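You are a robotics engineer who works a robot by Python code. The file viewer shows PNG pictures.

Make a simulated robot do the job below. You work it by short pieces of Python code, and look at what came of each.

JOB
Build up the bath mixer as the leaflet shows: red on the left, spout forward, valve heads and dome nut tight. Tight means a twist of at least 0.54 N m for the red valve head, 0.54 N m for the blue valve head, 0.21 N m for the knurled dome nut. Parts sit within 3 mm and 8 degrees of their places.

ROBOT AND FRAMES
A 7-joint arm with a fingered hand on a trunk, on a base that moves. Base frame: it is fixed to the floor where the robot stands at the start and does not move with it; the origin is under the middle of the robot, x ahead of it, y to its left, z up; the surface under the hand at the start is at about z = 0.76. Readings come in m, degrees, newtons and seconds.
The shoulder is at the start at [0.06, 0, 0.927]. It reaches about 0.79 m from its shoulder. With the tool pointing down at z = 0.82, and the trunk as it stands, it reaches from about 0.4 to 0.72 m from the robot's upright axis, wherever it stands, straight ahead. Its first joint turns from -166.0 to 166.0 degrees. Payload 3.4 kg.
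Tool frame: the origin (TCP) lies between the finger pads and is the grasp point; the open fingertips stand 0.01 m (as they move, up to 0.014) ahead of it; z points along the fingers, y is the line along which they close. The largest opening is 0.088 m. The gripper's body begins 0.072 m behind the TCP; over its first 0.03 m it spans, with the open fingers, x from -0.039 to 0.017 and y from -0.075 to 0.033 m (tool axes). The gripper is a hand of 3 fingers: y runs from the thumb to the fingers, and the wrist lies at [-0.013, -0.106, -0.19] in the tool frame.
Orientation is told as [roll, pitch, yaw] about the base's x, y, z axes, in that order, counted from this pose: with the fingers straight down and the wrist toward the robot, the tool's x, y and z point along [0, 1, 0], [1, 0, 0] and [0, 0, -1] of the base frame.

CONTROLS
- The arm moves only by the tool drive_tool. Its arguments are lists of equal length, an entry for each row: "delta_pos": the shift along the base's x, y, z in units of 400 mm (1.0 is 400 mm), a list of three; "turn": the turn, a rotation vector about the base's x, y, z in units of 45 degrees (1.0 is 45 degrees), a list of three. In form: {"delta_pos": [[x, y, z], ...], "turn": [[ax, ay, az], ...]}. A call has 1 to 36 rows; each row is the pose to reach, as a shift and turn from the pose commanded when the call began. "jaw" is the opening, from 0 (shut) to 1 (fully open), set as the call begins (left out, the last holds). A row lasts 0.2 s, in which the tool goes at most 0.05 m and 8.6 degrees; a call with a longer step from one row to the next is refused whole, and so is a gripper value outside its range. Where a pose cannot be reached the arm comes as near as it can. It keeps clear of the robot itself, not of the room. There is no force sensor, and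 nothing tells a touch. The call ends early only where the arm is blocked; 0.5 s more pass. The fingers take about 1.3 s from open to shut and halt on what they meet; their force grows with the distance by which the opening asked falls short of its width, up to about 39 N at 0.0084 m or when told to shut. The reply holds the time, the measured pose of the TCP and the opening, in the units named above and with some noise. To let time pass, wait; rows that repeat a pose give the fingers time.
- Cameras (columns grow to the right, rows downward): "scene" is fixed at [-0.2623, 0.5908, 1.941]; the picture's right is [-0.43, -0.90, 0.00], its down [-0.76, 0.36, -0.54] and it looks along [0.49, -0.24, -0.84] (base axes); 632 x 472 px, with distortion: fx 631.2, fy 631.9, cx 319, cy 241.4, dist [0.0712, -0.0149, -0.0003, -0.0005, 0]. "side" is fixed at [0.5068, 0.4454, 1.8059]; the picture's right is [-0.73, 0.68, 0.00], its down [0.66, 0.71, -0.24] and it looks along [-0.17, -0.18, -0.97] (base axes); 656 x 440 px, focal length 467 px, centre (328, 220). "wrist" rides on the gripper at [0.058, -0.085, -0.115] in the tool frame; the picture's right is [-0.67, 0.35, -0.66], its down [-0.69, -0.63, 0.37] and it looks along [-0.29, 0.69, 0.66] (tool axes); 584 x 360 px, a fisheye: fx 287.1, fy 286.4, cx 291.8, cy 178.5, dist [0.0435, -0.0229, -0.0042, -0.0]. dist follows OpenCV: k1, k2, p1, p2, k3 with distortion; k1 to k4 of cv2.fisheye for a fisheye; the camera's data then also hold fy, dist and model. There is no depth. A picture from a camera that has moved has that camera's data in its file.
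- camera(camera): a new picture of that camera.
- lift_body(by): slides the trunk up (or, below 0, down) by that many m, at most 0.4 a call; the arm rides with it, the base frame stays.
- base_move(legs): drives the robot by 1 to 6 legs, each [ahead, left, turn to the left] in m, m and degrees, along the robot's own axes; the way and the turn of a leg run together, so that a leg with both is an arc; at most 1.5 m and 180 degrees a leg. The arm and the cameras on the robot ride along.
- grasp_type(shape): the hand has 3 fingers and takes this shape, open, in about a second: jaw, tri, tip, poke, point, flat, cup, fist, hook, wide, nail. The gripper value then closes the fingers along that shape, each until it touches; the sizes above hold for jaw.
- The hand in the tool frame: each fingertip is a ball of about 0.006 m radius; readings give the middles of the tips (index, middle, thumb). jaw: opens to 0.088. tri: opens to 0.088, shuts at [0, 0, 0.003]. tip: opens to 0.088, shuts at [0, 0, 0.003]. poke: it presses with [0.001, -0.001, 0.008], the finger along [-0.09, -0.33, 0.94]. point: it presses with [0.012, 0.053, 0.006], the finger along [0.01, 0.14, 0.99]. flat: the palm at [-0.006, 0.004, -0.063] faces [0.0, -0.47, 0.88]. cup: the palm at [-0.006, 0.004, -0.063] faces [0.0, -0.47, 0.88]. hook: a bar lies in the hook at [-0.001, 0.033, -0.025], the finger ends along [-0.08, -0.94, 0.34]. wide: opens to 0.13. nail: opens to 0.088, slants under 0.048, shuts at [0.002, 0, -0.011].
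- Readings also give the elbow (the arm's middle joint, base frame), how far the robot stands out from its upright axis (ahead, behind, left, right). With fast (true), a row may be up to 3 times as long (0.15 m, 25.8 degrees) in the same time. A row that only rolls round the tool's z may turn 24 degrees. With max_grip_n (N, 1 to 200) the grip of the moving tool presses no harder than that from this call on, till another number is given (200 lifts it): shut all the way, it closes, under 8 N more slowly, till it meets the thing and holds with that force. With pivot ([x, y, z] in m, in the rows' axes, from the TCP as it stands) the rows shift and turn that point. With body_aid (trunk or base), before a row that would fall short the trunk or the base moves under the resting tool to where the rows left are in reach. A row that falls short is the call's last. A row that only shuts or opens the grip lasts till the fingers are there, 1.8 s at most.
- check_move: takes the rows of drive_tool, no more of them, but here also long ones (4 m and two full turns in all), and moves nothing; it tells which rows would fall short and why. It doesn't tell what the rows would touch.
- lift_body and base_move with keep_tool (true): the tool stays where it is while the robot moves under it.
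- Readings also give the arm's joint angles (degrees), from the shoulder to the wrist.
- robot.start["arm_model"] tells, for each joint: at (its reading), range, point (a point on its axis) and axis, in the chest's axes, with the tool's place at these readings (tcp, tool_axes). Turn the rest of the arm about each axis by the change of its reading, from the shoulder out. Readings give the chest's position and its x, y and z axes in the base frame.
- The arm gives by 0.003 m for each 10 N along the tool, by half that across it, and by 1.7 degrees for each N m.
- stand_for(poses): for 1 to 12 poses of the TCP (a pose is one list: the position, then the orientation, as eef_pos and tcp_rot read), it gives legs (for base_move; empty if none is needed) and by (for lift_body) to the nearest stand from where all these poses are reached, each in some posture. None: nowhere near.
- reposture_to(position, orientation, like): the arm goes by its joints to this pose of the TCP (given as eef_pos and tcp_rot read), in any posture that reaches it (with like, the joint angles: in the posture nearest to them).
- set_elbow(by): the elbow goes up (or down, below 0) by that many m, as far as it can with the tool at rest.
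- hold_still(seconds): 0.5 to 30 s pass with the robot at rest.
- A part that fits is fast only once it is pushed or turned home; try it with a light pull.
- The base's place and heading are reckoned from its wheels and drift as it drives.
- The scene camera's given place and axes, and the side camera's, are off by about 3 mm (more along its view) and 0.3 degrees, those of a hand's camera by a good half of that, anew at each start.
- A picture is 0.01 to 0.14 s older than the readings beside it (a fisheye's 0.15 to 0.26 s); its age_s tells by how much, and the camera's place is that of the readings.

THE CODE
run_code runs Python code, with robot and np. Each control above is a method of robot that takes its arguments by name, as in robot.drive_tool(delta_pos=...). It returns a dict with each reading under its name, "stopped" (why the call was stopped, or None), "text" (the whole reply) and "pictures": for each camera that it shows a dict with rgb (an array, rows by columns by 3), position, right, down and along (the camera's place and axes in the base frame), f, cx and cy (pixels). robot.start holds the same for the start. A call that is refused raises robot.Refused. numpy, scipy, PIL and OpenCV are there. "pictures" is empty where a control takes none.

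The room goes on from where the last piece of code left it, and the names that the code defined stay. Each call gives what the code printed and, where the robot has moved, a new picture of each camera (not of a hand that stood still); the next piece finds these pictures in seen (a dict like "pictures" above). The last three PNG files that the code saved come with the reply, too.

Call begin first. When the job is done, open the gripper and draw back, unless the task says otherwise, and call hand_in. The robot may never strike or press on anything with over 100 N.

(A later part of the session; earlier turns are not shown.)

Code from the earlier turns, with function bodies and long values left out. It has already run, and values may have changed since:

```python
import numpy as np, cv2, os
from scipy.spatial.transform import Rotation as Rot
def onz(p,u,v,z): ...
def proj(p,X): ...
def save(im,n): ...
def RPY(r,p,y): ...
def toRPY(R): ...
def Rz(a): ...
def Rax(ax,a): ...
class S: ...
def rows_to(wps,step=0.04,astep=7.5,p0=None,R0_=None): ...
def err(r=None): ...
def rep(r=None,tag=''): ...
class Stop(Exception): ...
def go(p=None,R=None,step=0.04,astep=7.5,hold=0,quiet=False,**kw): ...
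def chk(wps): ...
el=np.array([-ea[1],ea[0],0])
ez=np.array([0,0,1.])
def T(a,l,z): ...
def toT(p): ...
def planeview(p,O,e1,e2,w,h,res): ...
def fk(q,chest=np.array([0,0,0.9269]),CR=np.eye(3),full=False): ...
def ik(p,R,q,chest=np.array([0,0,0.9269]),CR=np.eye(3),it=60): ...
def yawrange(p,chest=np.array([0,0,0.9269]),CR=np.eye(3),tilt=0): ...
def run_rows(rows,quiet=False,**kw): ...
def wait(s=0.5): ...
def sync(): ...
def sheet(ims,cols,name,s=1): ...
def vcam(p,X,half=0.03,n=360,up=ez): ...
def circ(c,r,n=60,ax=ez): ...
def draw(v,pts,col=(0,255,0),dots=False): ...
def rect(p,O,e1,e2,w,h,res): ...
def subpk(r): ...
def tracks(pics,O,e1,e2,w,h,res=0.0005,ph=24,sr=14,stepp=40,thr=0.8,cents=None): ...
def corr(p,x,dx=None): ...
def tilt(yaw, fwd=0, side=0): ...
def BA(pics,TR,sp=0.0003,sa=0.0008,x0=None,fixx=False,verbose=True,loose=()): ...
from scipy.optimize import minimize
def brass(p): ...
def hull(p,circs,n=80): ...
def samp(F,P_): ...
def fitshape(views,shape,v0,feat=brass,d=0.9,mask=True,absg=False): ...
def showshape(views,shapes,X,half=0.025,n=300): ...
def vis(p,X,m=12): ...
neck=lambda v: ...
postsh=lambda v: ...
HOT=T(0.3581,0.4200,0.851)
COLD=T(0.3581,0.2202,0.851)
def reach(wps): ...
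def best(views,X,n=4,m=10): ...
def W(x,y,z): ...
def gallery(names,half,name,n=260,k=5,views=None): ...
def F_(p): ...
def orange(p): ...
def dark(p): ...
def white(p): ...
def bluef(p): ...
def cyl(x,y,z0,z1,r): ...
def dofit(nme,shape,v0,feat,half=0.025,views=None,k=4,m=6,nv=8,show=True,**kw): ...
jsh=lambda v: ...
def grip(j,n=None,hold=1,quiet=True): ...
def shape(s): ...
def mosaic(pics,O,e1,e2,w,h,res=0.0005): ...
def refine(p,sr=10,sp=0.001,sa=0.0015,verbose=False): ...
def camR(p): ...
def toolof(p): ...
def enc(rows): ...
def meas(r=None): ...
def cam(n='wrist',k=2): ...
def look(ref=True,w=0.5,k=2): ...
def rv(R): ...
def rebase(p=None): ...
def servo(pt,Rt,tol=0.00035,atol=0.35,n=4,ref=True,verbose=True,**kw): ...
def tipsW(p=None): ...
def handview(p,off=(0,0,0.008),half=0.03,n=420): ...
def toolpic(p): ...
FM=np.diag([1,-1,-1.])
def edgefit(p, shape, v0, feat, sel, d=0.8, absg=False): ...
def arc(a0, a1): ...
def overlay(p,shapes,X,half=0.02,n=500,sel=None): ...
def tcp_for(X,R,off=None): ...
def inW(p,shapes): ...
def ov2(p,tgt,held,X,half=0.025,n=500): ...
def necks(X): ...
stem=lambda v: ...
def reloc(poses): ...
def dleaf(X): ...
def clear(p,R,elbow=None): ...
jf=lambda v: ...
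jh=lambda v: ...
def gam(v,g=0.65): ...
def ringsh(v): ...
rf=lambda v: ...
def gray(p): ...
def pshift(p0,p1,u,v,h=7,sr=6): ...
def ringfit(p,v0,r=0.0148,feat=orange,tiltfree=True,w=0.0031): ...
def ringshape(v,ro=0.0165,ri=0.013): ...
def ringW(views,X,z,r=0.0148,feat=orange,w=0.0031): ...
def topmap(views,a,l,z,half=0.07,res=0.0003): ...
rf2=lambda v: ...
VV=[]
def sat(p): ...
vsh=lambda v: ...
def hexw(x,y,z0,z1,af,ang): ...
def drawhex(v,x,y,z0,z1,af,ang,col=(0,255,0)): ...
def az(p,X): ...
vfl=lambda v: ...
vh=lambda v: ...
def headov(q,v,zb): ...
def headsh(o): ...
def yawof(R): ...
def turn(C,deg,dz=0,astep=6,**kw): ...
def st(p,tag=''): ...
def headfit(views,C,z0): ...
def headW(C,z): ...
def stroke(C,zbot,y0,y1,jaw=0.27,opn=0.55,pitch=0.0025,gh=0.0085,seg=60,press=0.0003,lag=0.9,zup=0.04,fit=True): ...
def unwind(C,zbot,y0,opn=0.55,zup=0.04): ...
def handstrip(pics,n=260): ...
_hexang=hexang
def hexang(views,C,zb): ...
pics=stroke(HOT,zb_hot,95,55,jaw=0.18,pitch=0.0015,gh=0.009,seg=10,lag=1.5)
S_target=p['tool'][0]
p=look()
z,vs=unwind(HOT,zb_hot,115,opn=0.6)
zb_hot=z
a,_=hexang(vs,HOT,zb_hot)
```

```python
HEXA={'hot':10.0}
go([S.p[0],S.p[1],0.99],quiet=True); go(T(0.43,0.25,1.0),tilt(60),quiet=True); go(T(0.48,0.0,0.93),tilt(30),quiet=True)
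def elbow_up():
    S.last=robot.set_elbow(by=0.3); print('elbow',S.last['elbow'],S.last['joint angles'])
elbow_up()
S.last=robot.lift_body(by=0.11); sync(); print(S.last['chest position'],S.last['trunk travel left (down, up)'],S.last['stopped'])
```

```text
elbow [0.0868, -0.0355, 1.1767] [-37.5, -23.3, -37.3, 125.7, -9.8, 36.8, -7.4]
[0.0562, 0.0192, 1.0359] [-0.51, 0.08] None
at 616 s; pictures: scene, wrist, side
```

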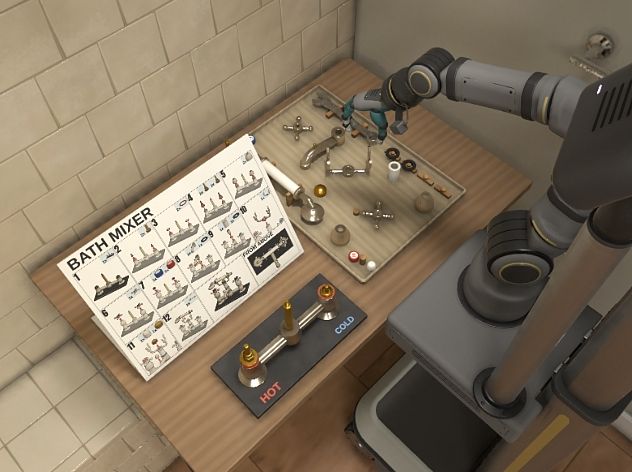

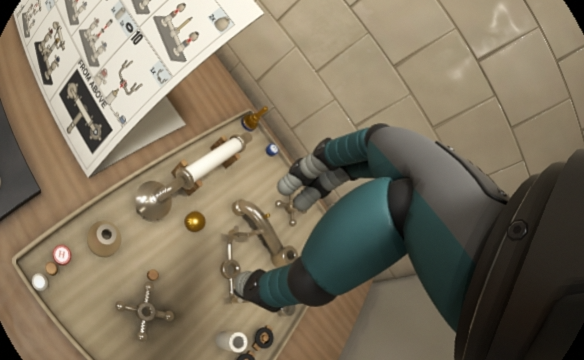

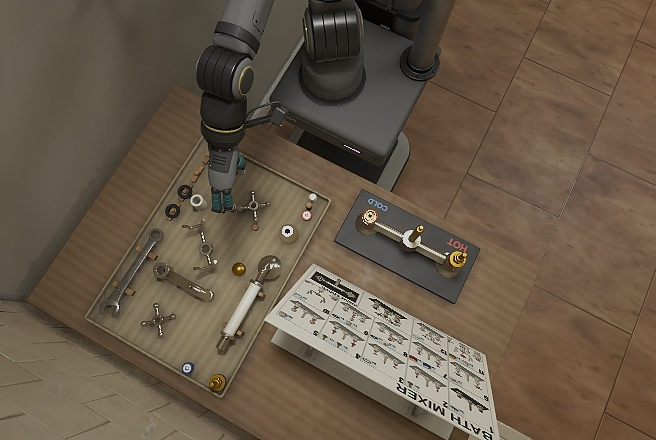

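```python
r=robot.base_move(legs=[[0.045,0,0]]); S.last=r; print(r['stopped'],r['robot x, y, heading'],r['chest position']); sync()
reloc([(None,None),(T(0.52,0.04,0.95),tilt(55))])
VB=np.array([0.7355,0.3515,0.765])
for y in (0,10,20,30,40):
    print(y,{k:float(v) for k,v in clear(VB+[0,0,0.02],tilt(y)).items()},reach([(VB+[0,0,0.09],tilt(y)),(VB+[0,0,0.02],tilt(y))])[1][:130].replace('\n',' '))
print(toT(VB))
# wall: back edge of the table
print([toT(onz(VV[1],u,v,0.761)).round(3) for u,v in ((10,20),(60,38))])
sheet(topmap([VV[1],VV[3]],0.83,0.08,0.765,0.075),2,'a.png')
```

```text
None [0.098, 0.0333, 18.8] [0.0985, 0.0334, 1.0368]
51 0.032 [ 0.4  0.7 -0.5] [ 0.06 -0.04  0.06]
45 0.029 [0.8 0.5 0.2] [ 0.08  0.   -0.04]
G [ 0.      0.     -0.1003] g [ 0.0011 -0.0003 -0.0001] chest T [0.1048 0.     1.0364]
0 {'cam': 0.043, 'wrist': -0.003, 'body': 0.053, 'fore': -0.007, 'tips': 0.054} every row is in reach fingertips at the last pose, as now bent (base frame): [[0.766, 0.361, 0.781], [0.766, 0.347, 0.781], [0.701
10 {'cam': 0.03, 'wrist': 0.008, 'body': 0.057, 'fore': 0.009, 'tips': 0.058} every row is in reach fingertips at the last pose, as now bent (base frame): [[0.764, 0.367, 0.781], [0.767, 0.353, 0.781], [0.702
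20 {'cam': 0.02, 'wrist': 0.023, 'body': 0.062, 'fore': 0.026, 'tips': 0.065} every row is in reach fingertips at the last pose, as now bent (base frame): [[0.762, 0.372, 0.781], [0.767, 0.359, 0.781], [0.703
30 {'cam': 0.014, 'wrist': 0.041, 'body': 0.069, 'fore': 0.044, 'tips': 0.074} every row is in reach fingertips at the last pose, as now bent (base frame): [[0.758, 0.376, 0.781], [0.765, 0.364, 0.781], [0.706
40 {'cam': 0.018, 'wrist': 0.06, 'body': 0.075, 'fore': 0.061, 'tips': 0.084} every row is in reach fingertips at the last pose, as now bent (base frame): [[0.754, 0.38, 0.781], [0.763, 0.369, 0.781], [0.709,
[0.8094 0.0971 0.765 ]
[array([0.901, 0.221, 0.761]), array([0.897, 0.16 , 0.761])]
at 619 s; pictures: scene, wrist, side, a.png
```

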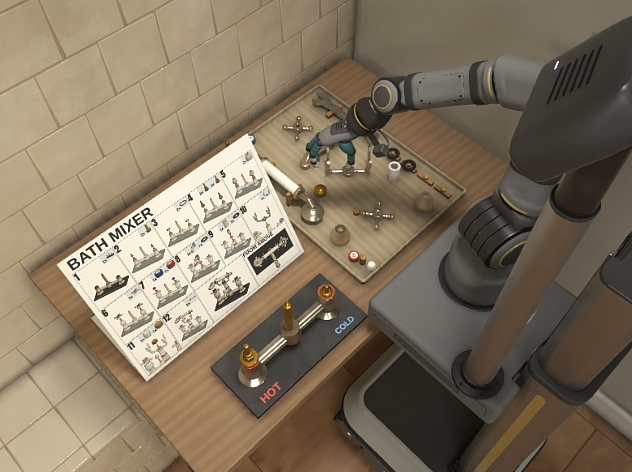

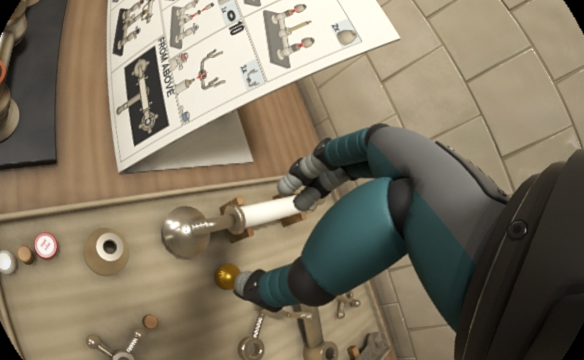

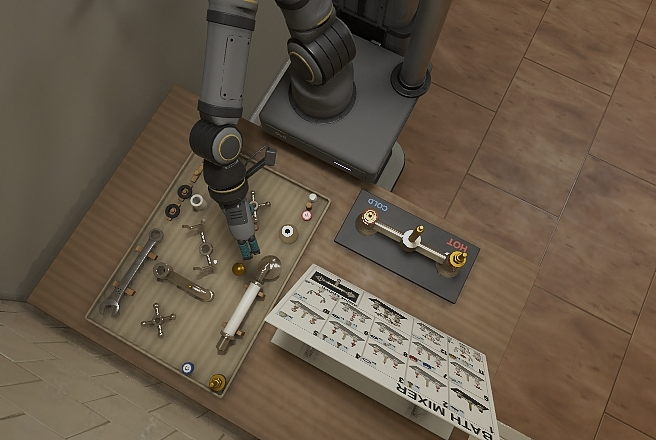

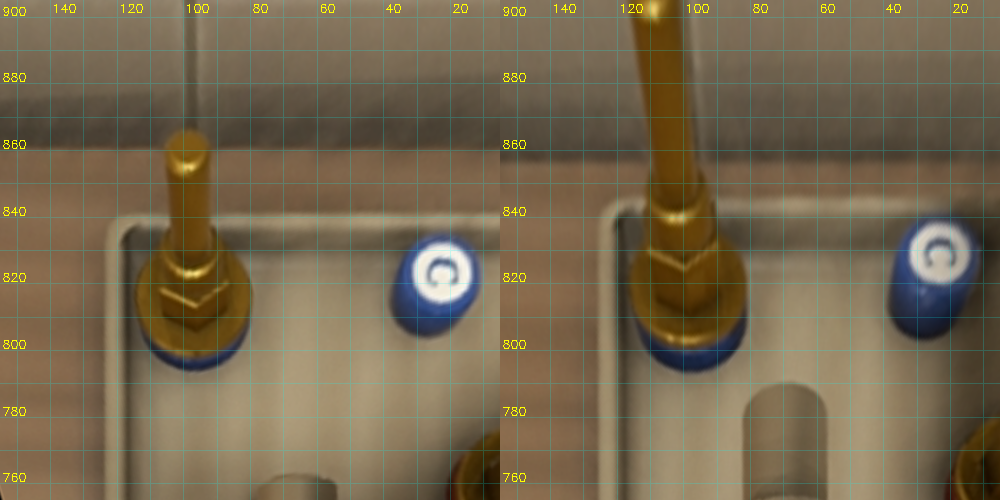

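```python
vw=[VV[0],VV[1],VV[2],VV[3],VV[4]]
for a in np.arange(0.855,0.92,0.005):
    RS=[rect(p,T(a,0.2,0.90),-el,-ez,0.3,0.13,0.001) for p in vw]; s=[]
    for i in range(5):
        for j in range(i):
            m=(RS[i][1]>0)&(RS[j][1]>0); m=cv2.erode(m.astype(np.uint8),np.ones((9,9)))>0
            A=RS[i][0]-cv2.GaussianBlur(RS[i][0],(0,0),3); B=RS[j][0]-cv2.GaussianBlur(RS[j][0],(0,0),3)
            A=np.clip(A,-12,12);B=np.clip(B,-12,12)
            if m.sum()>500: s.append(np.corrcoef(A[m],B[m])[0,1])
    print(round(a,3),round(np.mean(s),2),end='; ')
```

```text
0.855 0.01; 0.86 0.02; 0.865 0.04; 0.87 0.07; 0.875 0.16; 0.88 0.47; 0.885 0.73; 0.89 0.45; 0.895 0.11; 0.9 -0.08; 0.905 -0.14; 0.91 -0.1; 0.915 -0.04; 0.92 -0.02;
at 619 s; pictures: none, as the robot has not moved
```

```python
R=tilt(50); rebase()
path=[(T(0.60,-0.02,0.91),tilt(35)),(T(0.76,0.0,0.87),tilt(42)),(T(0.80,0.07,0.865),R),(VB+[0,0,0.095],R),(VB+[0,0,0.022],R)]
for a,b_ in path: print({k:float(v) for k,v in clear(a,b_).items()})
ok,t=reach(path); print(t[:200])
if ok:
    go(*path[0],quiet=True,jaw=0.36); elbow_up()
    for a,b_ in path[1:4]: go(a,b_,quiet=True,step=0.03)
    p=look(False); rep()
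    vfl2=lambda v:[cyl(v[0],v[1],0.775,0.765,0.0163),cyl(v[0],v[1],0.825,0.81,0.0047)]
    def satb(p): a=F_(p); return np.abs(a[...,0]-a[...,2]-0.27*a[...,0])/(a.max(2)+8)
    v,s=fitshape([p],vfl2,VB[:2],satb,mask=False); print(v,s)
    p['near']=False; a,q=hexang([p],v,0.765); print(a,q)
    sheet([drawhex(gam(ov2(p,vfl2(v),[],VB+[0,0,0.03],0.05,600),0.8),v[0],v[1],0.7757,0.7878,0.018,a,(0,255,255))],1,'a.png')
```

```text
{'cam': 0.158, 'wrist': 0.211, 'body': 0.155, 'fore': 0.221, 'tips': 0.145}
{'cam': 0.102, 'wrist': 0.151, 'body': 0.14, 'fore': 0.156, 'tips': 0.161}
{'cam': 0.056, 'wrist': 0.107, 'body': 0.107, 'fore': 0.102, 'tips': 0.121}
{'cam': 0.039, 'wrist': 0.087, 'body': 0.095, 'fore': 0.078, 'tips': 0.103}
{'cam': 0.029, 'wrist': 0.078, 'body': 0.083, 'fore': 0.075, 'tips': 0.094}
every row is in reach
fingertips at the last pose, as now bent (base frame): [[0.749, 0.383, 0.786], [0.759, 0.374, 0.786], [0.712, 0.328, 0.787]]
elbow [0.2498, 0.0238, 1.281] [-128.7, -16.0, -136.3, 119.7, 20.6, 16.3, -46.4]
 t 626.5 pos [0.7333, 0.3537, 0.8627] rot [0.2, 0.1, 50.1] open 0.0321 err mm [-0.5  0.6  2.6] deg [ 0.1  0.2 -0. ] q [-164.2, -77.1, -119.6, 39.7, -48.1, 46.5, -17.6] 
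[0.7371 0.3522] 0.2886924
52.0 1.5617294492512364
at 626 s; pictures: scene, wrist, side, a.png
```

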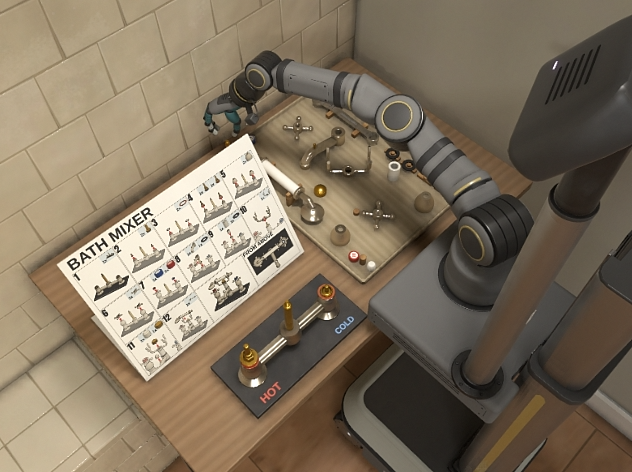

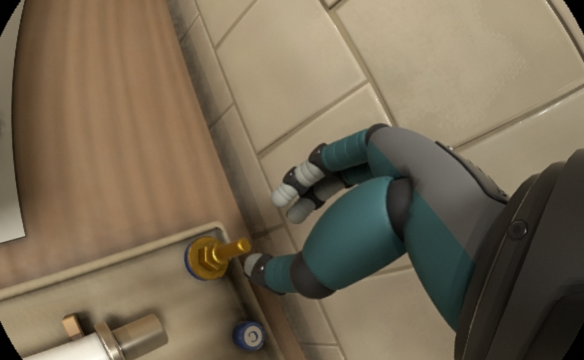

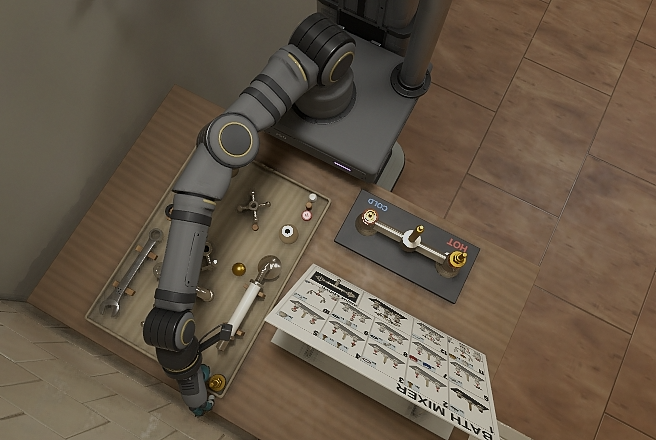

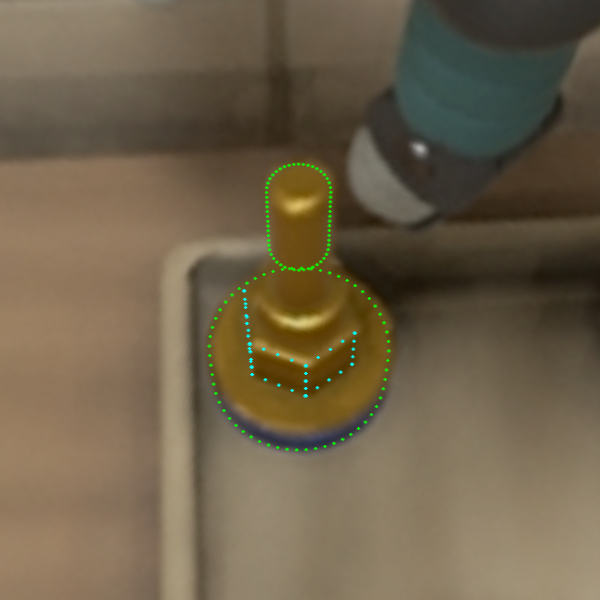

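```python
VB[:2]=v; rebase(p)
back=[(T(0.79,0.05,0.87),R),(T(0.74,0.0,0.88),tilt(42)),(T(0.58,-0.06,0.95),tilt(25)),(T(0.58,-0.08,1.15),tilt(10))]
ok,t=reach(back); print(t[:200])
for a,b_ in back: go(a,b_,quiet=True)
rep()
def repost(pt,Rt,like):
    r=robot.reposture_to(position=(S.G.T@(np.array(pt)-S.g)).tolist(),orientation=toRPY(S.G.T@Rt).tolist(),like=list(like)); S.last=r
    S.p,S.R=np.array(pt,float),Rt.copy(); rep(); print(r['elbow'])
try: repost(T(0.58,-0.08,1.15),tilt(10),[10,0,0,90,0,55,0])
except robot.Refused as e: print('refused',e)
```

```text
every row is in reach
fingertips at the last pose, as now bent (base frame): [[0.593, 0.123, 1.146], [0.596, 0.109, 1.146], [0.551, 0.108, 1.147]]
 t 632.3 pos [0.574, 0.1137, 1.1496] rot [-0.1, -0.3, 10.1] open 0.0321 err mm [ 0.3  2.2 -0.5] deg [-0.  -0.3 -0. ] q [-68.6, -20.9, -65.0, 94.6, -27.9, 58.0, 14.9] 
 t 634.9 pos [0.5747, 0.1122, 1.1499] rot [-0.1, -0.2, 10.1] open 0.0321 err mm [ 1.   0.7 -0.2] deg [-0.1 -0.2 -0. ] q [8.1, -5.8, -5.7, 94.6, 3.1, 54.2, -6.0] 
[0.1672, 0.0514, 1.2991]
at 635 s; pictures: scene, wrist, side
```

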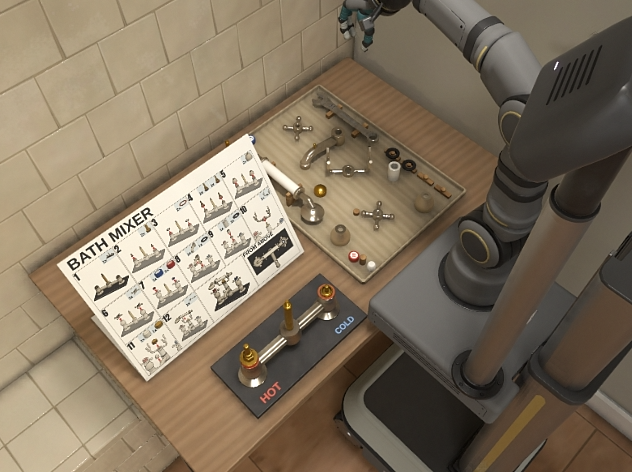

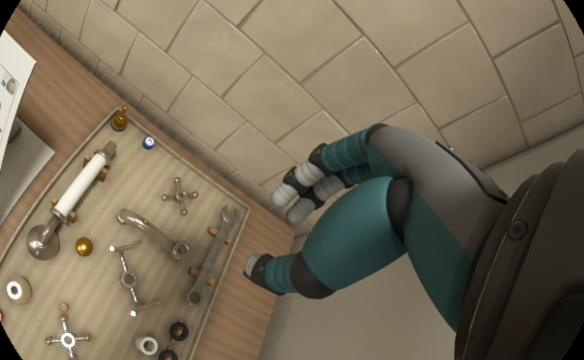

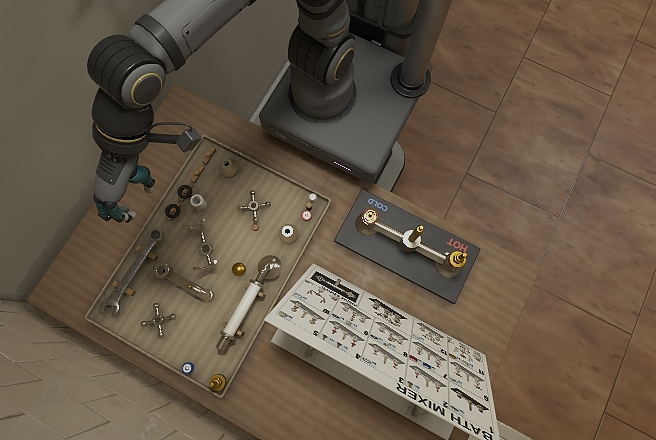

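```python
R=tilt(52)
path=[(T(0.68,-0.04,0.97),tilt(25)),(T(0.76,0.0,0.88),tilt(42)),(T(0.80,0.07,0.865),R),(VB+[0,0,0.095],R),(VB+[0,0,0.02],R)]
ok,t=reach(path); print(t[:100])
for a,b_ in path[:4]: go(a,b_,quiet=True,step=0.035)
rep()
p=servo(VB+[0,0,0.085],R,n=2,ref=False); v,s=fitshape([p],vfl2,VB[:2],satb,mask=False); print(v,s); VB[:2]=(VB[:2]+v)/2; rebase(p)
go(VB+[0,0,0.045],R,quiet=True,step=0.012); p=look(False); print((p['tool'][0]-S.p)*1000)
v,s=fitshape([p],lambda v:vfl2(v)[1:],VB[:2],satb,mask=False); print(v,s)
o1=gam(ov2(p,vfl2(VB),[],VB+[0,0,0.025],0.04,500),0.8); p0=p
p=servo(VB+[0,0,0.027],R,n=2,ref=False,step=0.006,tol=0.001)
o2=gam(ov2(p,vfl2(VB),[],VB+[0,0,0.025],0.04,500),0.8)
sheet([o1,o2],2,'a.png'); rep(); print(S.last['fingertips'])
```

```text
every row is in reach
fingertips at the last pose, as now bent (base frame): [[0.743, 0.375, 0.782],
 t 640.4 pos [0.7345, 0.3542, 0.8607] rot [-0.1, 0.1, 51.9] open 0.0321 err mm [-0.9  0.4  0.6] deg [-0.1 -0.  -0.2] q [0.9, 68.9, 10.8, 36.6, 12.7, 43.8, -39.5] 
 servo [0.72 0.83 1.16] [ 0.15 -0.05  0.2 ] None
 servo [-0.71 -1.66  0.  ] [-0.23  0.21 -0.34] None
[0.7352 0.3534] 0.2858313
[-0.0346 -1.3392  0.282 ]
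[0.7363 0.3533] 0.15808076
 servo [ 0.44  1.85 -1.38] [ 0.19 -0.13  0.19] None
 servo [-0.11 -0.08  0.36] [ 0.21 -0.03  0.26] None
 t 647.0 pos [0.7363, 0.3547, 0.7919] rot [0.0, 0.1, 51.9] open 0.0321 err mm [ 1.8  0.3 -0.2] deg [-0.1  0.1 -0.2] q [0.8, 78.0, 11.9, 32.8, 13.1, 38.9, -42.5] 
[[0.007, 0.0226, 0.003], [-0.0072, 0.0214, 0.0035], [-0.0002, -0.0214, 0.0023]]
at 647 s; pictures: scene, wrist, side, a.png
```

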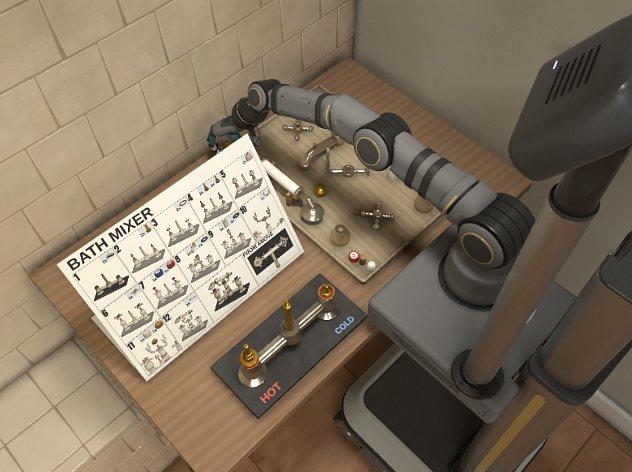

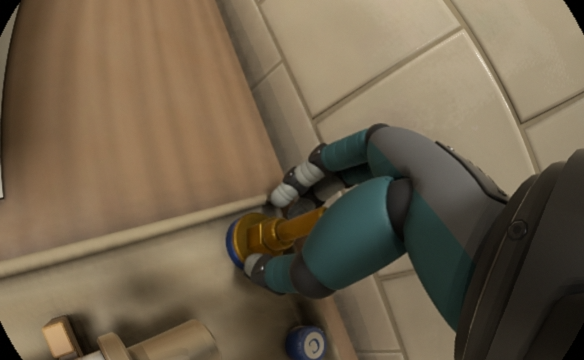

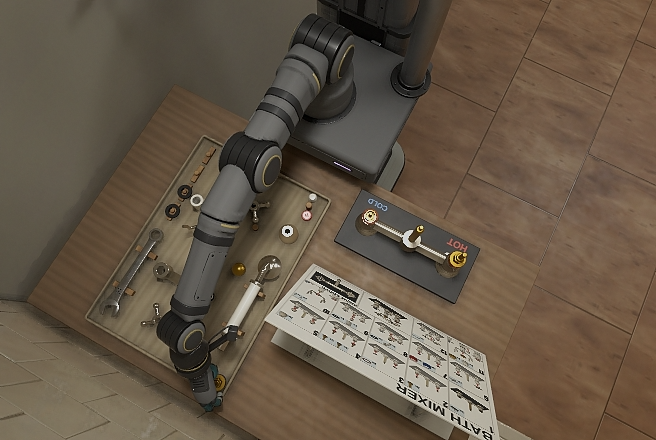

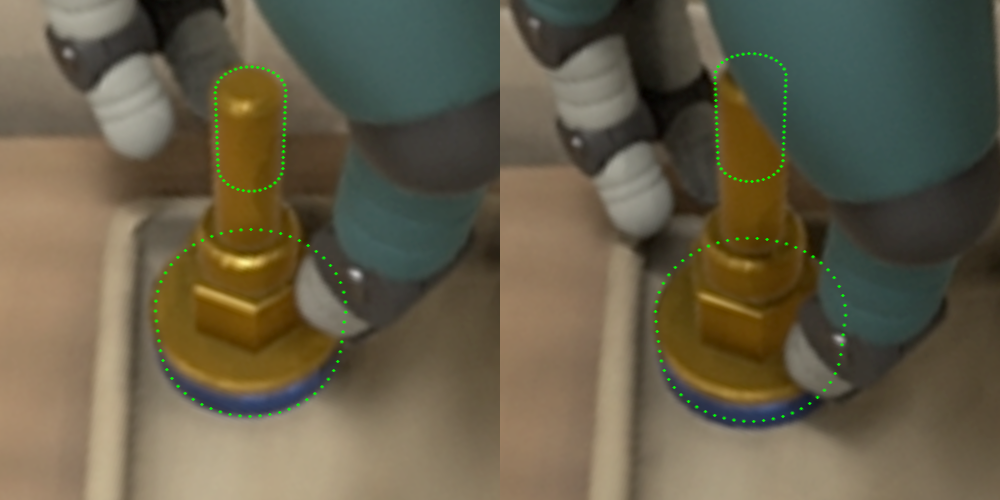

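```python
rebase(p)
def bluered(p): return satb(p)
v,s=edgefit(p,lambda v:vfl2(v)[:1],VB[:2],satb,arc(140,270)); print((v-VB[:2])*1000,s)
G=np.array([v[0],v[1],0.786])-R@np.array([0,0.0005,0])
go(G,R,quiet=True,step=0.003); p0=look(False); print((p0['tool'][0]-G)*1000,S.last['fingertips'])
grip(0.25); grip(0.11); pa=look(False); print(S.last['opening'],S.last['fingertips'],pa['tool'][0])
zb=0.765-(pa['tool'][0][2]+p0['tool'][0][2])/2
go(S.p+[0,0,0.018],step=0.004,quiet=True); pb=look(False); print(S.last['opening'],S.last['fingertips'])
ims=[]
for q in (p0,pa,pb):
    v,s=edgefit(toolpic(q),vh,[0,0],satb,arc(150,260)); print(v*1000,s,zb)
    ims.append(headov(q,v,zb))
sheet(ims,3,'a.png')
```

```text
[-1.095  -0.4208] 0.261036
[0.8689 0.8295 1.3708] [[0.007, 0.0226, 0.003], [-0.0072, 0.0214, 0.0035], [-0.0002, -0.0214, 0.0023]]
0.0151 [[0.0064, 0.0108, 0.0029], [-0.0077, 0.0135, 0.0035], [-0.0001, -0.0148, 0.002]] [0.7348 0.3523 0.7861]
0.0134 [[0.008, 0.009, 0.0032], [-0.009, 0.0118, 0.0027], [-0.0003, -0.0133, 0.0023]]
[-0.1176  0.2479] 0.25290868 -0.021734234652191042
[ 0.0854 -0.0577] 0.25316194 -0.021734234652191042
[-0.4822  0.6017] 0.24786791 -0.021734234652191042
at 653 s; pictures: scene, wrist, side, a.png
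```

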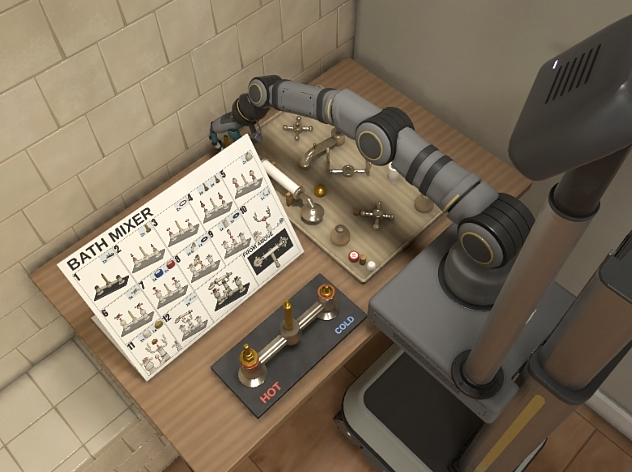

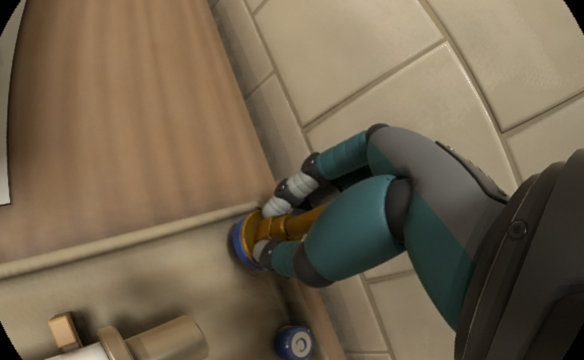

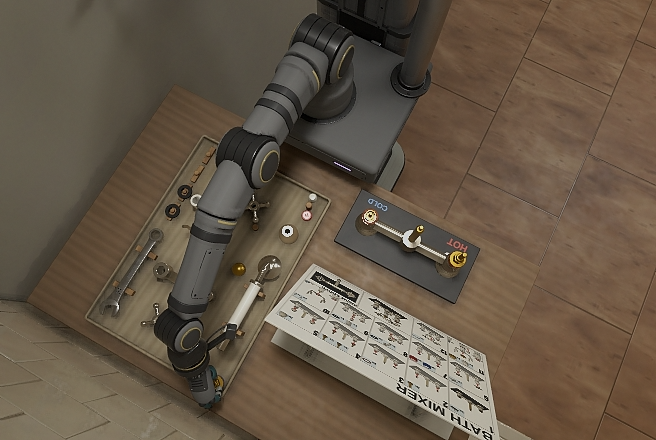

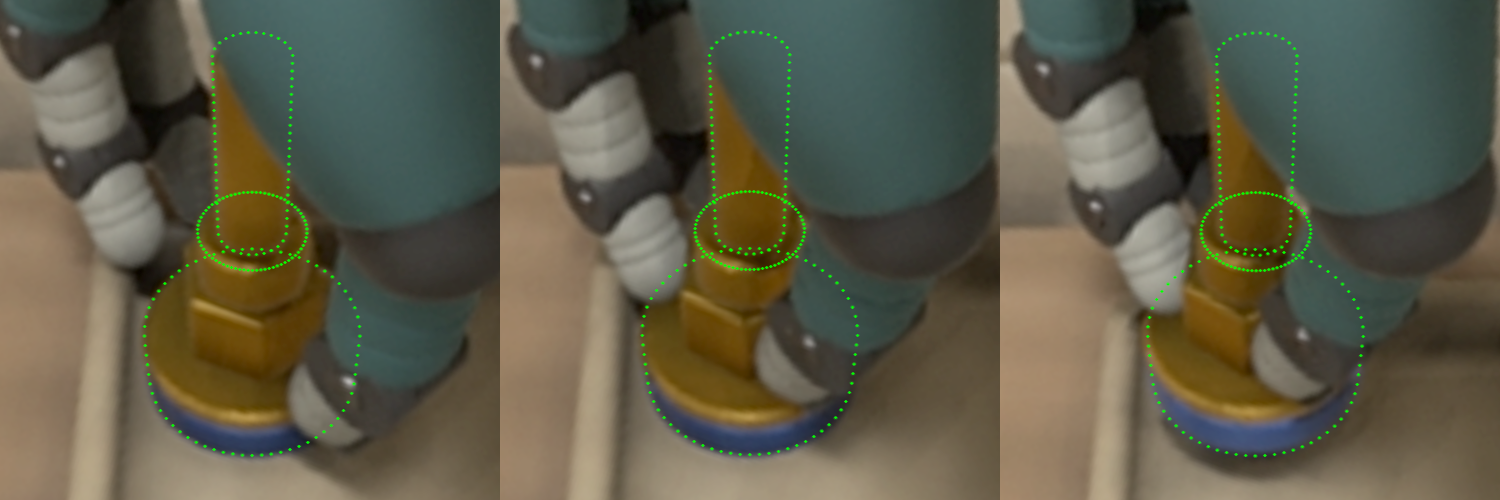

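```python
go(S.p+[0,0,0.07],quiet=True,step=0.02)
for a,b_ in [(T(0.77,0.03,0.885),tilt(48)),(T(0.70,-0.02,0.92),tilt(35)),(T(0.56,-0.02,1.05),tilt(35))]: go(a,b_,quiet=True,step=0.035)
r=robot.base_move(legs=[[-0.045,0,0]]); S.last=r; print(r['stopped'],r['robot x, y, heading'],r['chest position']); sync()
print('chest T',toT(S.G@np.array(r['chest position'])+S.g))
assert toT(S.G@np.array(r['chest position'])+S.g)[0]<0.065
S.last=robot.lift_body(by=-0.11); sync(); print(S.last['chest position'],S.last['stopped'])
reloc([(None,None),(T(0.44,0.12,0.95),tilt(60))])
print(S.last['opening'],S.last['fingertips'])
p=look(); v,s=edgefit(toolpic(p),vh,[0,0],satb,arc(150,260)); print(v*1000,s,zb)
sheet([headov(p,v,zb)],1,'a.png')
print(reach([(COLD+[0,0,0.08],tilt(90)),(COLD+[0,0,0.04],tilt(120))]+[(COLD+[0,0,0.005],tilt(y)) for y in (140,120,90,60,30,10,0,-10)])[1][:300]); rep()
```

```text
None [0.0586, 0.0209, 19.0] [0.0561, 0.0202, 1.0364]
chest T [0.0606 0.0004 1.0363]
[0.0567, 0.019, 0.9267] None
17 0.021 [-0.5 -0.9 -0.5] [ 0.08  0.03 -0.02]
130 0.041 [ 0.4 -0.7 -0.1] [ 0.05  0.05 -0.11]
G [ 0.      0.     -0.1644] g [ 0.0008 -0.0006 -0.0004] chest T [ 0.0601 -0.001   0.9262]
0.0113 [[0.0069, 0.0103, 0.0022], [-0.0081, 0.0129, 0.0031], [0.0004, -0.0121, 0.002]]
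[-2.023  -0.0533] 0.28319228 -0.021734234652191042
every row is in reach
fingertips at the last pose, as now bent (base frame): [[0.278, 0.331, 0.854], [0.277, 0.316, 0.854], [0.254, 0.328, 0.855]]
 t 665.4 pos [0.3753, 0.2566, 0.9494] rot [-0.1, -0.1, 60.1] open 0.0113 err mm [-1.4  0.9 -0.7] deg [ 0.  -0.1 -0. ] q [15.1, -21.9, 19.5, 124.6, 37.5, 50.1, -54.0]
at 665 s; pictures: scene, wrist, side, a.png
```

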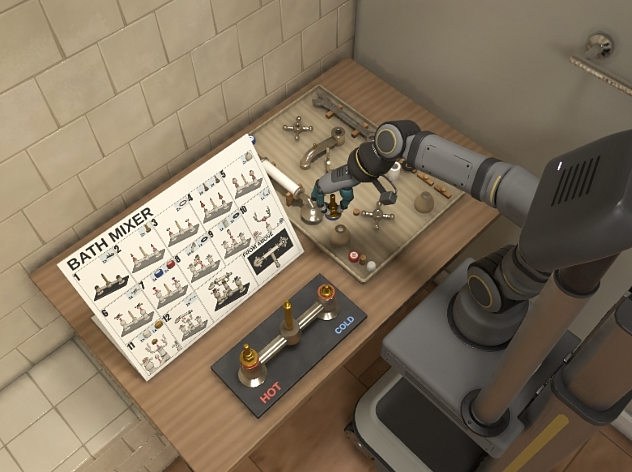

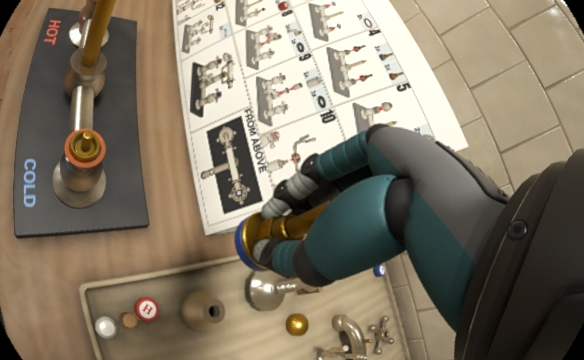

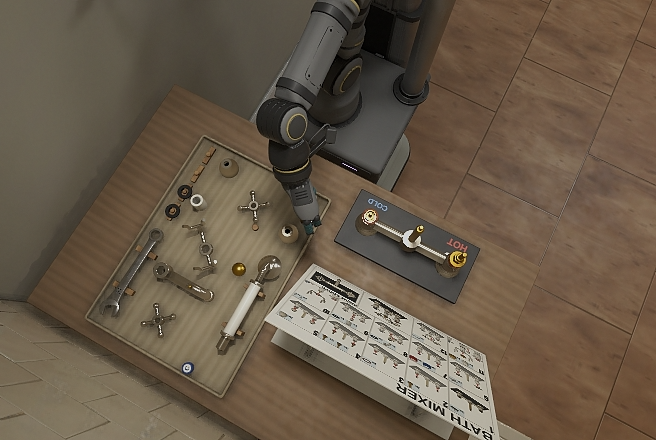

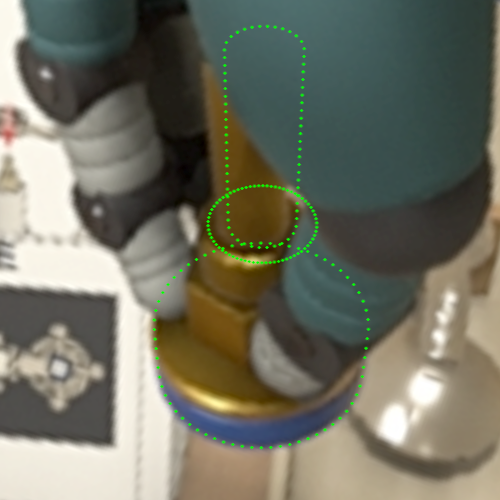

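```python
def headpose_shape(v,piv=-0.003,hp=0.0187):
    n=np.array([v[2],v[3],0.02]); n/=np.linalg.norm(n); b0=np.array([v[0],v[1],piv])-n*hp
    return [[(b0,0.0163,n),(b0+n*0.010,0.0163,n)],[(b0+n*0.031,0.0047,n),(b0+n*0.06,0.0047,n)],[(b0+n*0.0055,0.0163,n)]],b0,n
def fit_head_tilt(p,v0):
    q=toolpic(p); F1=satb(q); F2=bluef(q); F3=brass(q); v0=np.array(v0,float)
    def cost(d,dd):
        v=v0+d*1e-3; sh,b0,n=headpose_shape(v); s=0
        P_,N=hull(q,sh[0],120); m=arc(130,265)(P_,N,0); s+=(samp(F1,P_-N*dd)-samp(F1,P_+N*dd))[m].mean()
        P_,N=hull(q,sh[2],120); m=arc(130,215)(P_,N,0); s+=0.5*(samp(F2,P_+N*dd)-samp(F2,P_-N*dd))[m].mean()
        P_,N=hull(q,sh[1],120); m=arc(225,270)(P_,N,0)&(P_[:,0]<322); s+=(samp(F3,P_-N*dd)-samp(F3,P_+N*dd))[m].mean() if m.sum()>3 else 0
        return -s+0.02*((v[0]*1e3+0.3)**2+(v[1]*1e3-0.2)**2)
    d=np.zeros(4)
    for dd in (1.8,0.9): d=minimize(cost,d,args=(dd,),method='Nelder-Mead',options=dict(initial_simplex=np.vstack([d,d+np.eye(4)*0.7]),xatol=0.01,fatol=1e-5)).x
    v=v0+d*1e-3; sh,b0,n=headpose_shape(v); print('head',(v[:2]*1000).round(2),'lean',np.degrees(v[2:]/0.02).round(1),'bottom',(b0*1000).round(2),round(-cost(d,0.9),2)); return v,sh,b0,n
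hv,sh,b0,n=fit_head_tilt(p,[-0.0004,0.0003,0.002,0.0003])
sheet([gam(overlay(toolpic(p),sh,[0,0,-0.002],0.032,700),0.75)],1,'a.png')
```

```text
head [-1.78 -1.38] lean [ 0.4 -8.6] bottom [ -1.9    1.4  -21.49] 0.57
at 665 s; pictures: a.png
```

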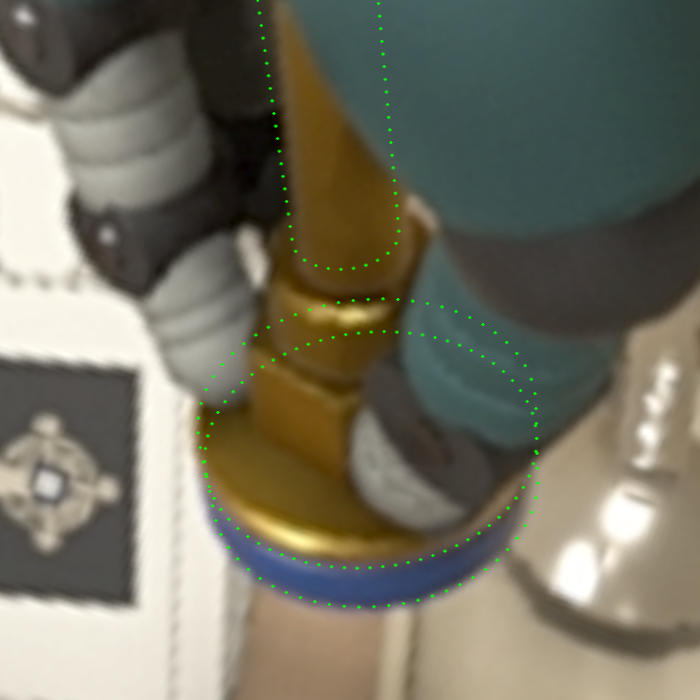

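```python
def hsh(v):
    sh,b0,n=headpose_shape(np.array(v)*1e-3)
    return sh[:2]+[[(b0+n*0.031,0.0075,n)],[(b0+n*0.010,0.0163,n)]]
k=20*np.pi/180
ims=[gam(overlay(toolpic(pa),hsh([0.1,-0.05,0,0]),[0,0,-0.002],0.032,560),0.75)]
for c_ in ([-0.4,0.3,6*k,0],[-0.2,0.6,7*k,2*k]):
    ims.append(gam(overlay(toolpic(p),hsh(c_),[0,0,-0.002],0.032,560),0.75))
sheet(ims,3,'a.png')
```

```text
at 665 s; pictures: a.png
```

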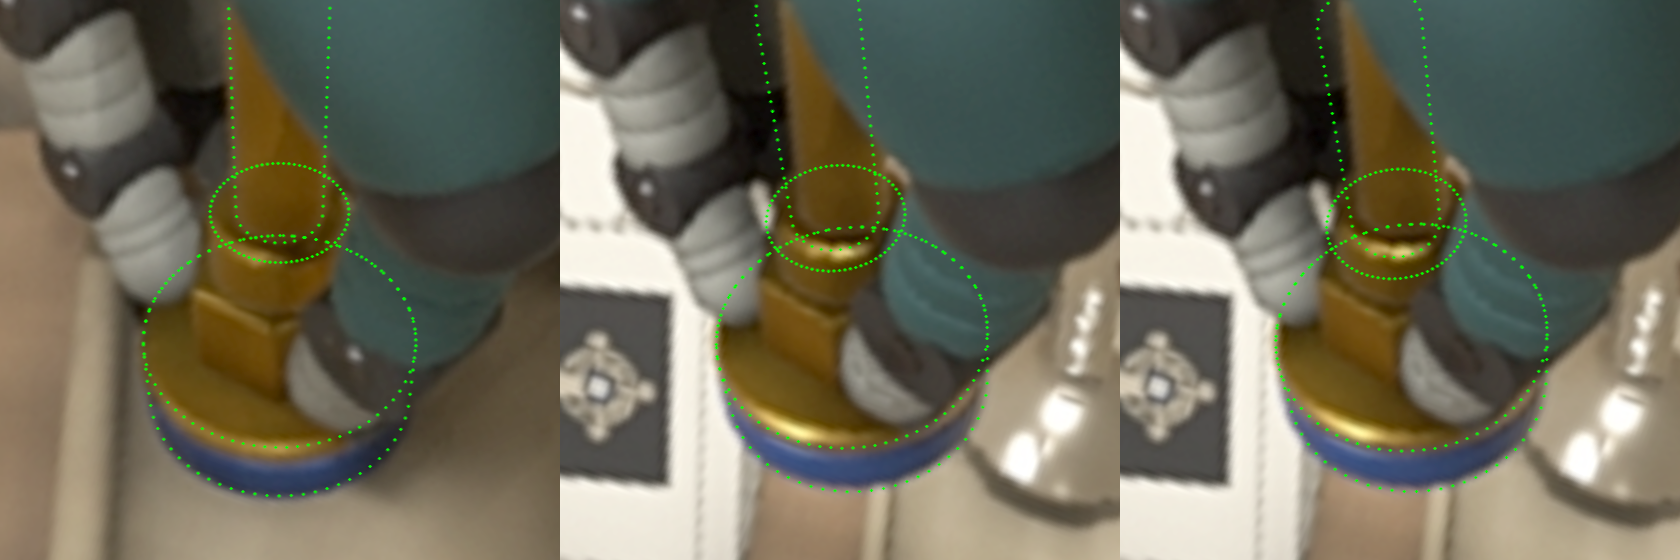

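```python
def upright(R,n):
    a=R@FM@np.array(n,float); a/=np.linalg.norm(a); ax=np.cross(a,ez); s=np.linalg.norm(ax)
    return R if s<1e-9 else Rot.from_rotvec(ax/s*np.arcsin(s)).as_matrix()@R
nh=np.array([np.radians(2.6),np.radians(-0.6),1]); nh/=np.linalg.norm(nh)
S.off=np.array([-0.0021,-0.0001,zb]); R=upright(tilt(120),nh); rebase(p)
def headsh(o,n=ez): o=np.array(o); return [[(o,0.0163,n),(o+n*0.010,0.0163,n)],[(o+n*0.031,0.0075,n)],[(o+n*0.031,0.0047,n),(o+n*0.06,0.0047,n)]]
go(COLD+[0,0,0.09],tilt(85),quiet=True); go(tcp_for(COLD+[0,0,0.05],R),R,quiet=True)
p=servo(tcp_for(COLD+[0,0,0.02],R),R,n=3,step=0.015,tol=0.0005); print(S.last['opening'],S.last['fingertips'])
v,s=edgefit(toolpic(p),vh,S.off[:2],satb,arc(150,260)); print(v*1000,s)
sheet([gam(ov2(p,necks(COLD)[:1],headsh(S.off,nh),COLD+[0,0,0.025],0.04,640),0.8)],1,'a.png'); rep()
```

```text
servo [-1.36 -1.03 -0.05] [ 0.1  -0.22 -0.01] 28
 servo [0.1  0.06 0.04] [ 0.1  -0.23  0.  ] 28
0.0116 [[0.0072, 0.0096, 0.0029], [-0.0082, 0.0116, 0.0028], [-0.0004, -0.013, 0.0019]]
[-2.1608  0.1738] 0.28641582
 t 671.7 pos [0.2653, 0.3232, 0.8931] rot [2.9, -0.5, 120.1] open 0.0116 err mm [-0.8 -0.8 -0.1] deg [-0.2  0.2 -0. ] q [-4.0, -5.8, 17.8, 121.9, 43.7, 66.0, -97.9]
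at 672 s; pictures: scene, wrist, side, a.png
```

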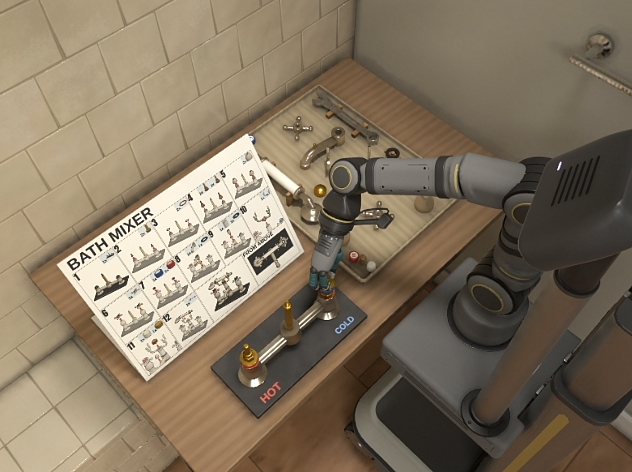

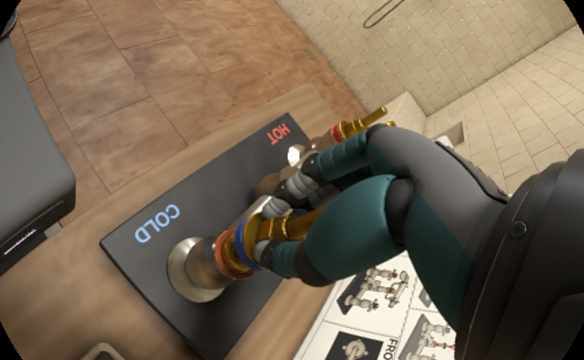

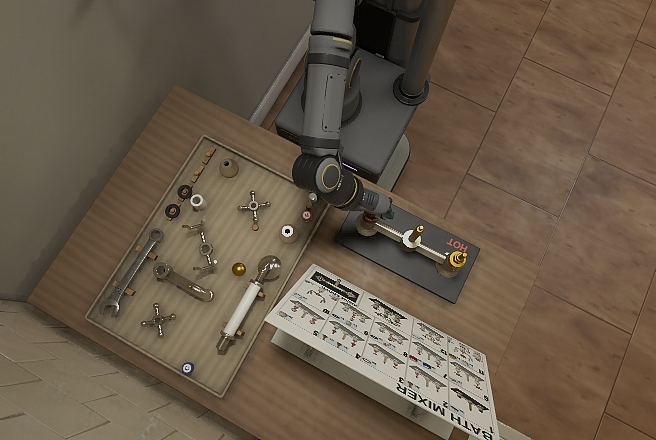

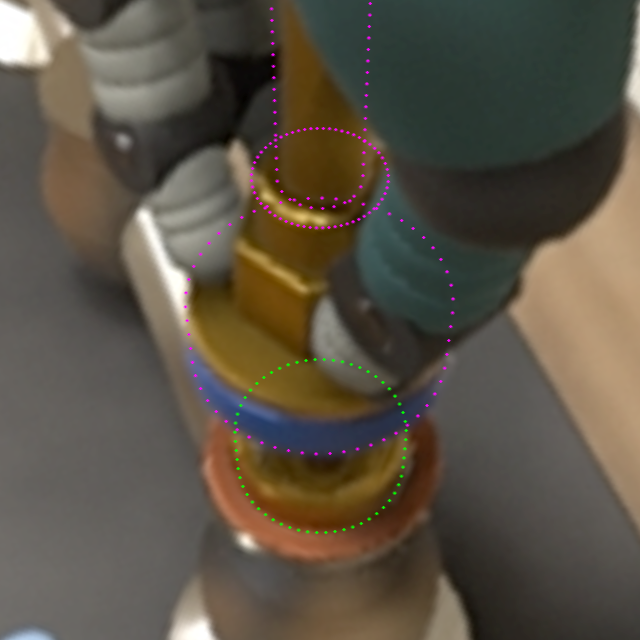

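```python
rebase(p); ims=[]
p=servo(tcp_for(COLD+[0,0,0.003],R),R,n=2,step=0.003,tol=0.0005); rebase(p)
ims.append(gam(ov2(p,[],headsh(S.off,nh),COLD+[0,0,0.012],0.032,380),0.8))
for dz in (0.001,-0.0005,-0.002,-0.0035):
    go(tcp_for(COLD+[0,0,dz],R),R,quiet=True); p=look(); st(p,str(dz))
    if (p['tool'][0]-S.p)[2]>0.0015: break
ims.append(gam(ov2(p,[],headsh(S.off,nh),COLD+[0,0,0.012],0.032,380),0.8))
b_=(p['tool'][0]+p['tool'][1]@FM@S.off)[2]
if b_<0.8515:
    for k in range(2):
        turn(COLD,-60,-0.0002); p=look(); st(p)
        ims.append(gam(ov2(p,[],headsh(S.off,nh),COLD+[0,0,0.012],0.032,380),0.8))
    e=(p['tool'][0]-S.p)[2]
    go(S.p+[0,0,e+0.0018],quiet=True,step=0.0015); p=look(); st(p,'pull')
    go(S.p+[0,0,-0.0018],quiet=True); p=look(); st(p,'back')
sheet(ims,4,'a.png')
```

```text
servo [ 0.37 -0.25  0.01] [-0.06  0.46 -0.01] 26
 servo [0.27 0.44 0.05] [-0.29  0.07  0.01] 27
0.001 yaw 120.0 e [0.28 0.26 0.23] rot [-0.22  0.12 -0.01] bottom z 852.2 open 0.0128 lm 26
-0.0005 yaw 120.0 e [-0.18 -0.2  -0.03] rot [-0.2   0.11 -0.02] bottom z 850.5 open 0.0125 lm 26
-0.002 yaw 120.0 e [-0.24 -0.03  1.13] rot [-0.18  0.12 -0.02] bottom z 850.1 open 0.0114 lm 26
-0.0035 yaw 120.0 e [-0.02 -0.4   2.73] rot [-0.21  0.12 -0.01] bottom z 850.2 open 0.0121 lm 26
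 yaw 60.0 e [-1.13  0.08  2.93] rot [-0.02  0.23  0.08] bottom z 850.2 open 0.0115 lm 114
 yaw -0.0 e [-1.17  0.14  2.65] rot [ 0.54 -0.26  0.16] bottom z 849.7 open 0.0118 lm 39
pull yaw -0.0 e [-0.93  0.24 -0.67] rot [ 0.38 -0.2   0.1 ] bottom z 850.9 open 0.0112 lm 40
back yaw -0.0 e [-1.33  0.46  0.38] rot [ 0.4  -0.3   0.14] bottom z 850.1 open 0.0121 lm 38
at 691 s; pictures: scene, wrist, side, a.png
```

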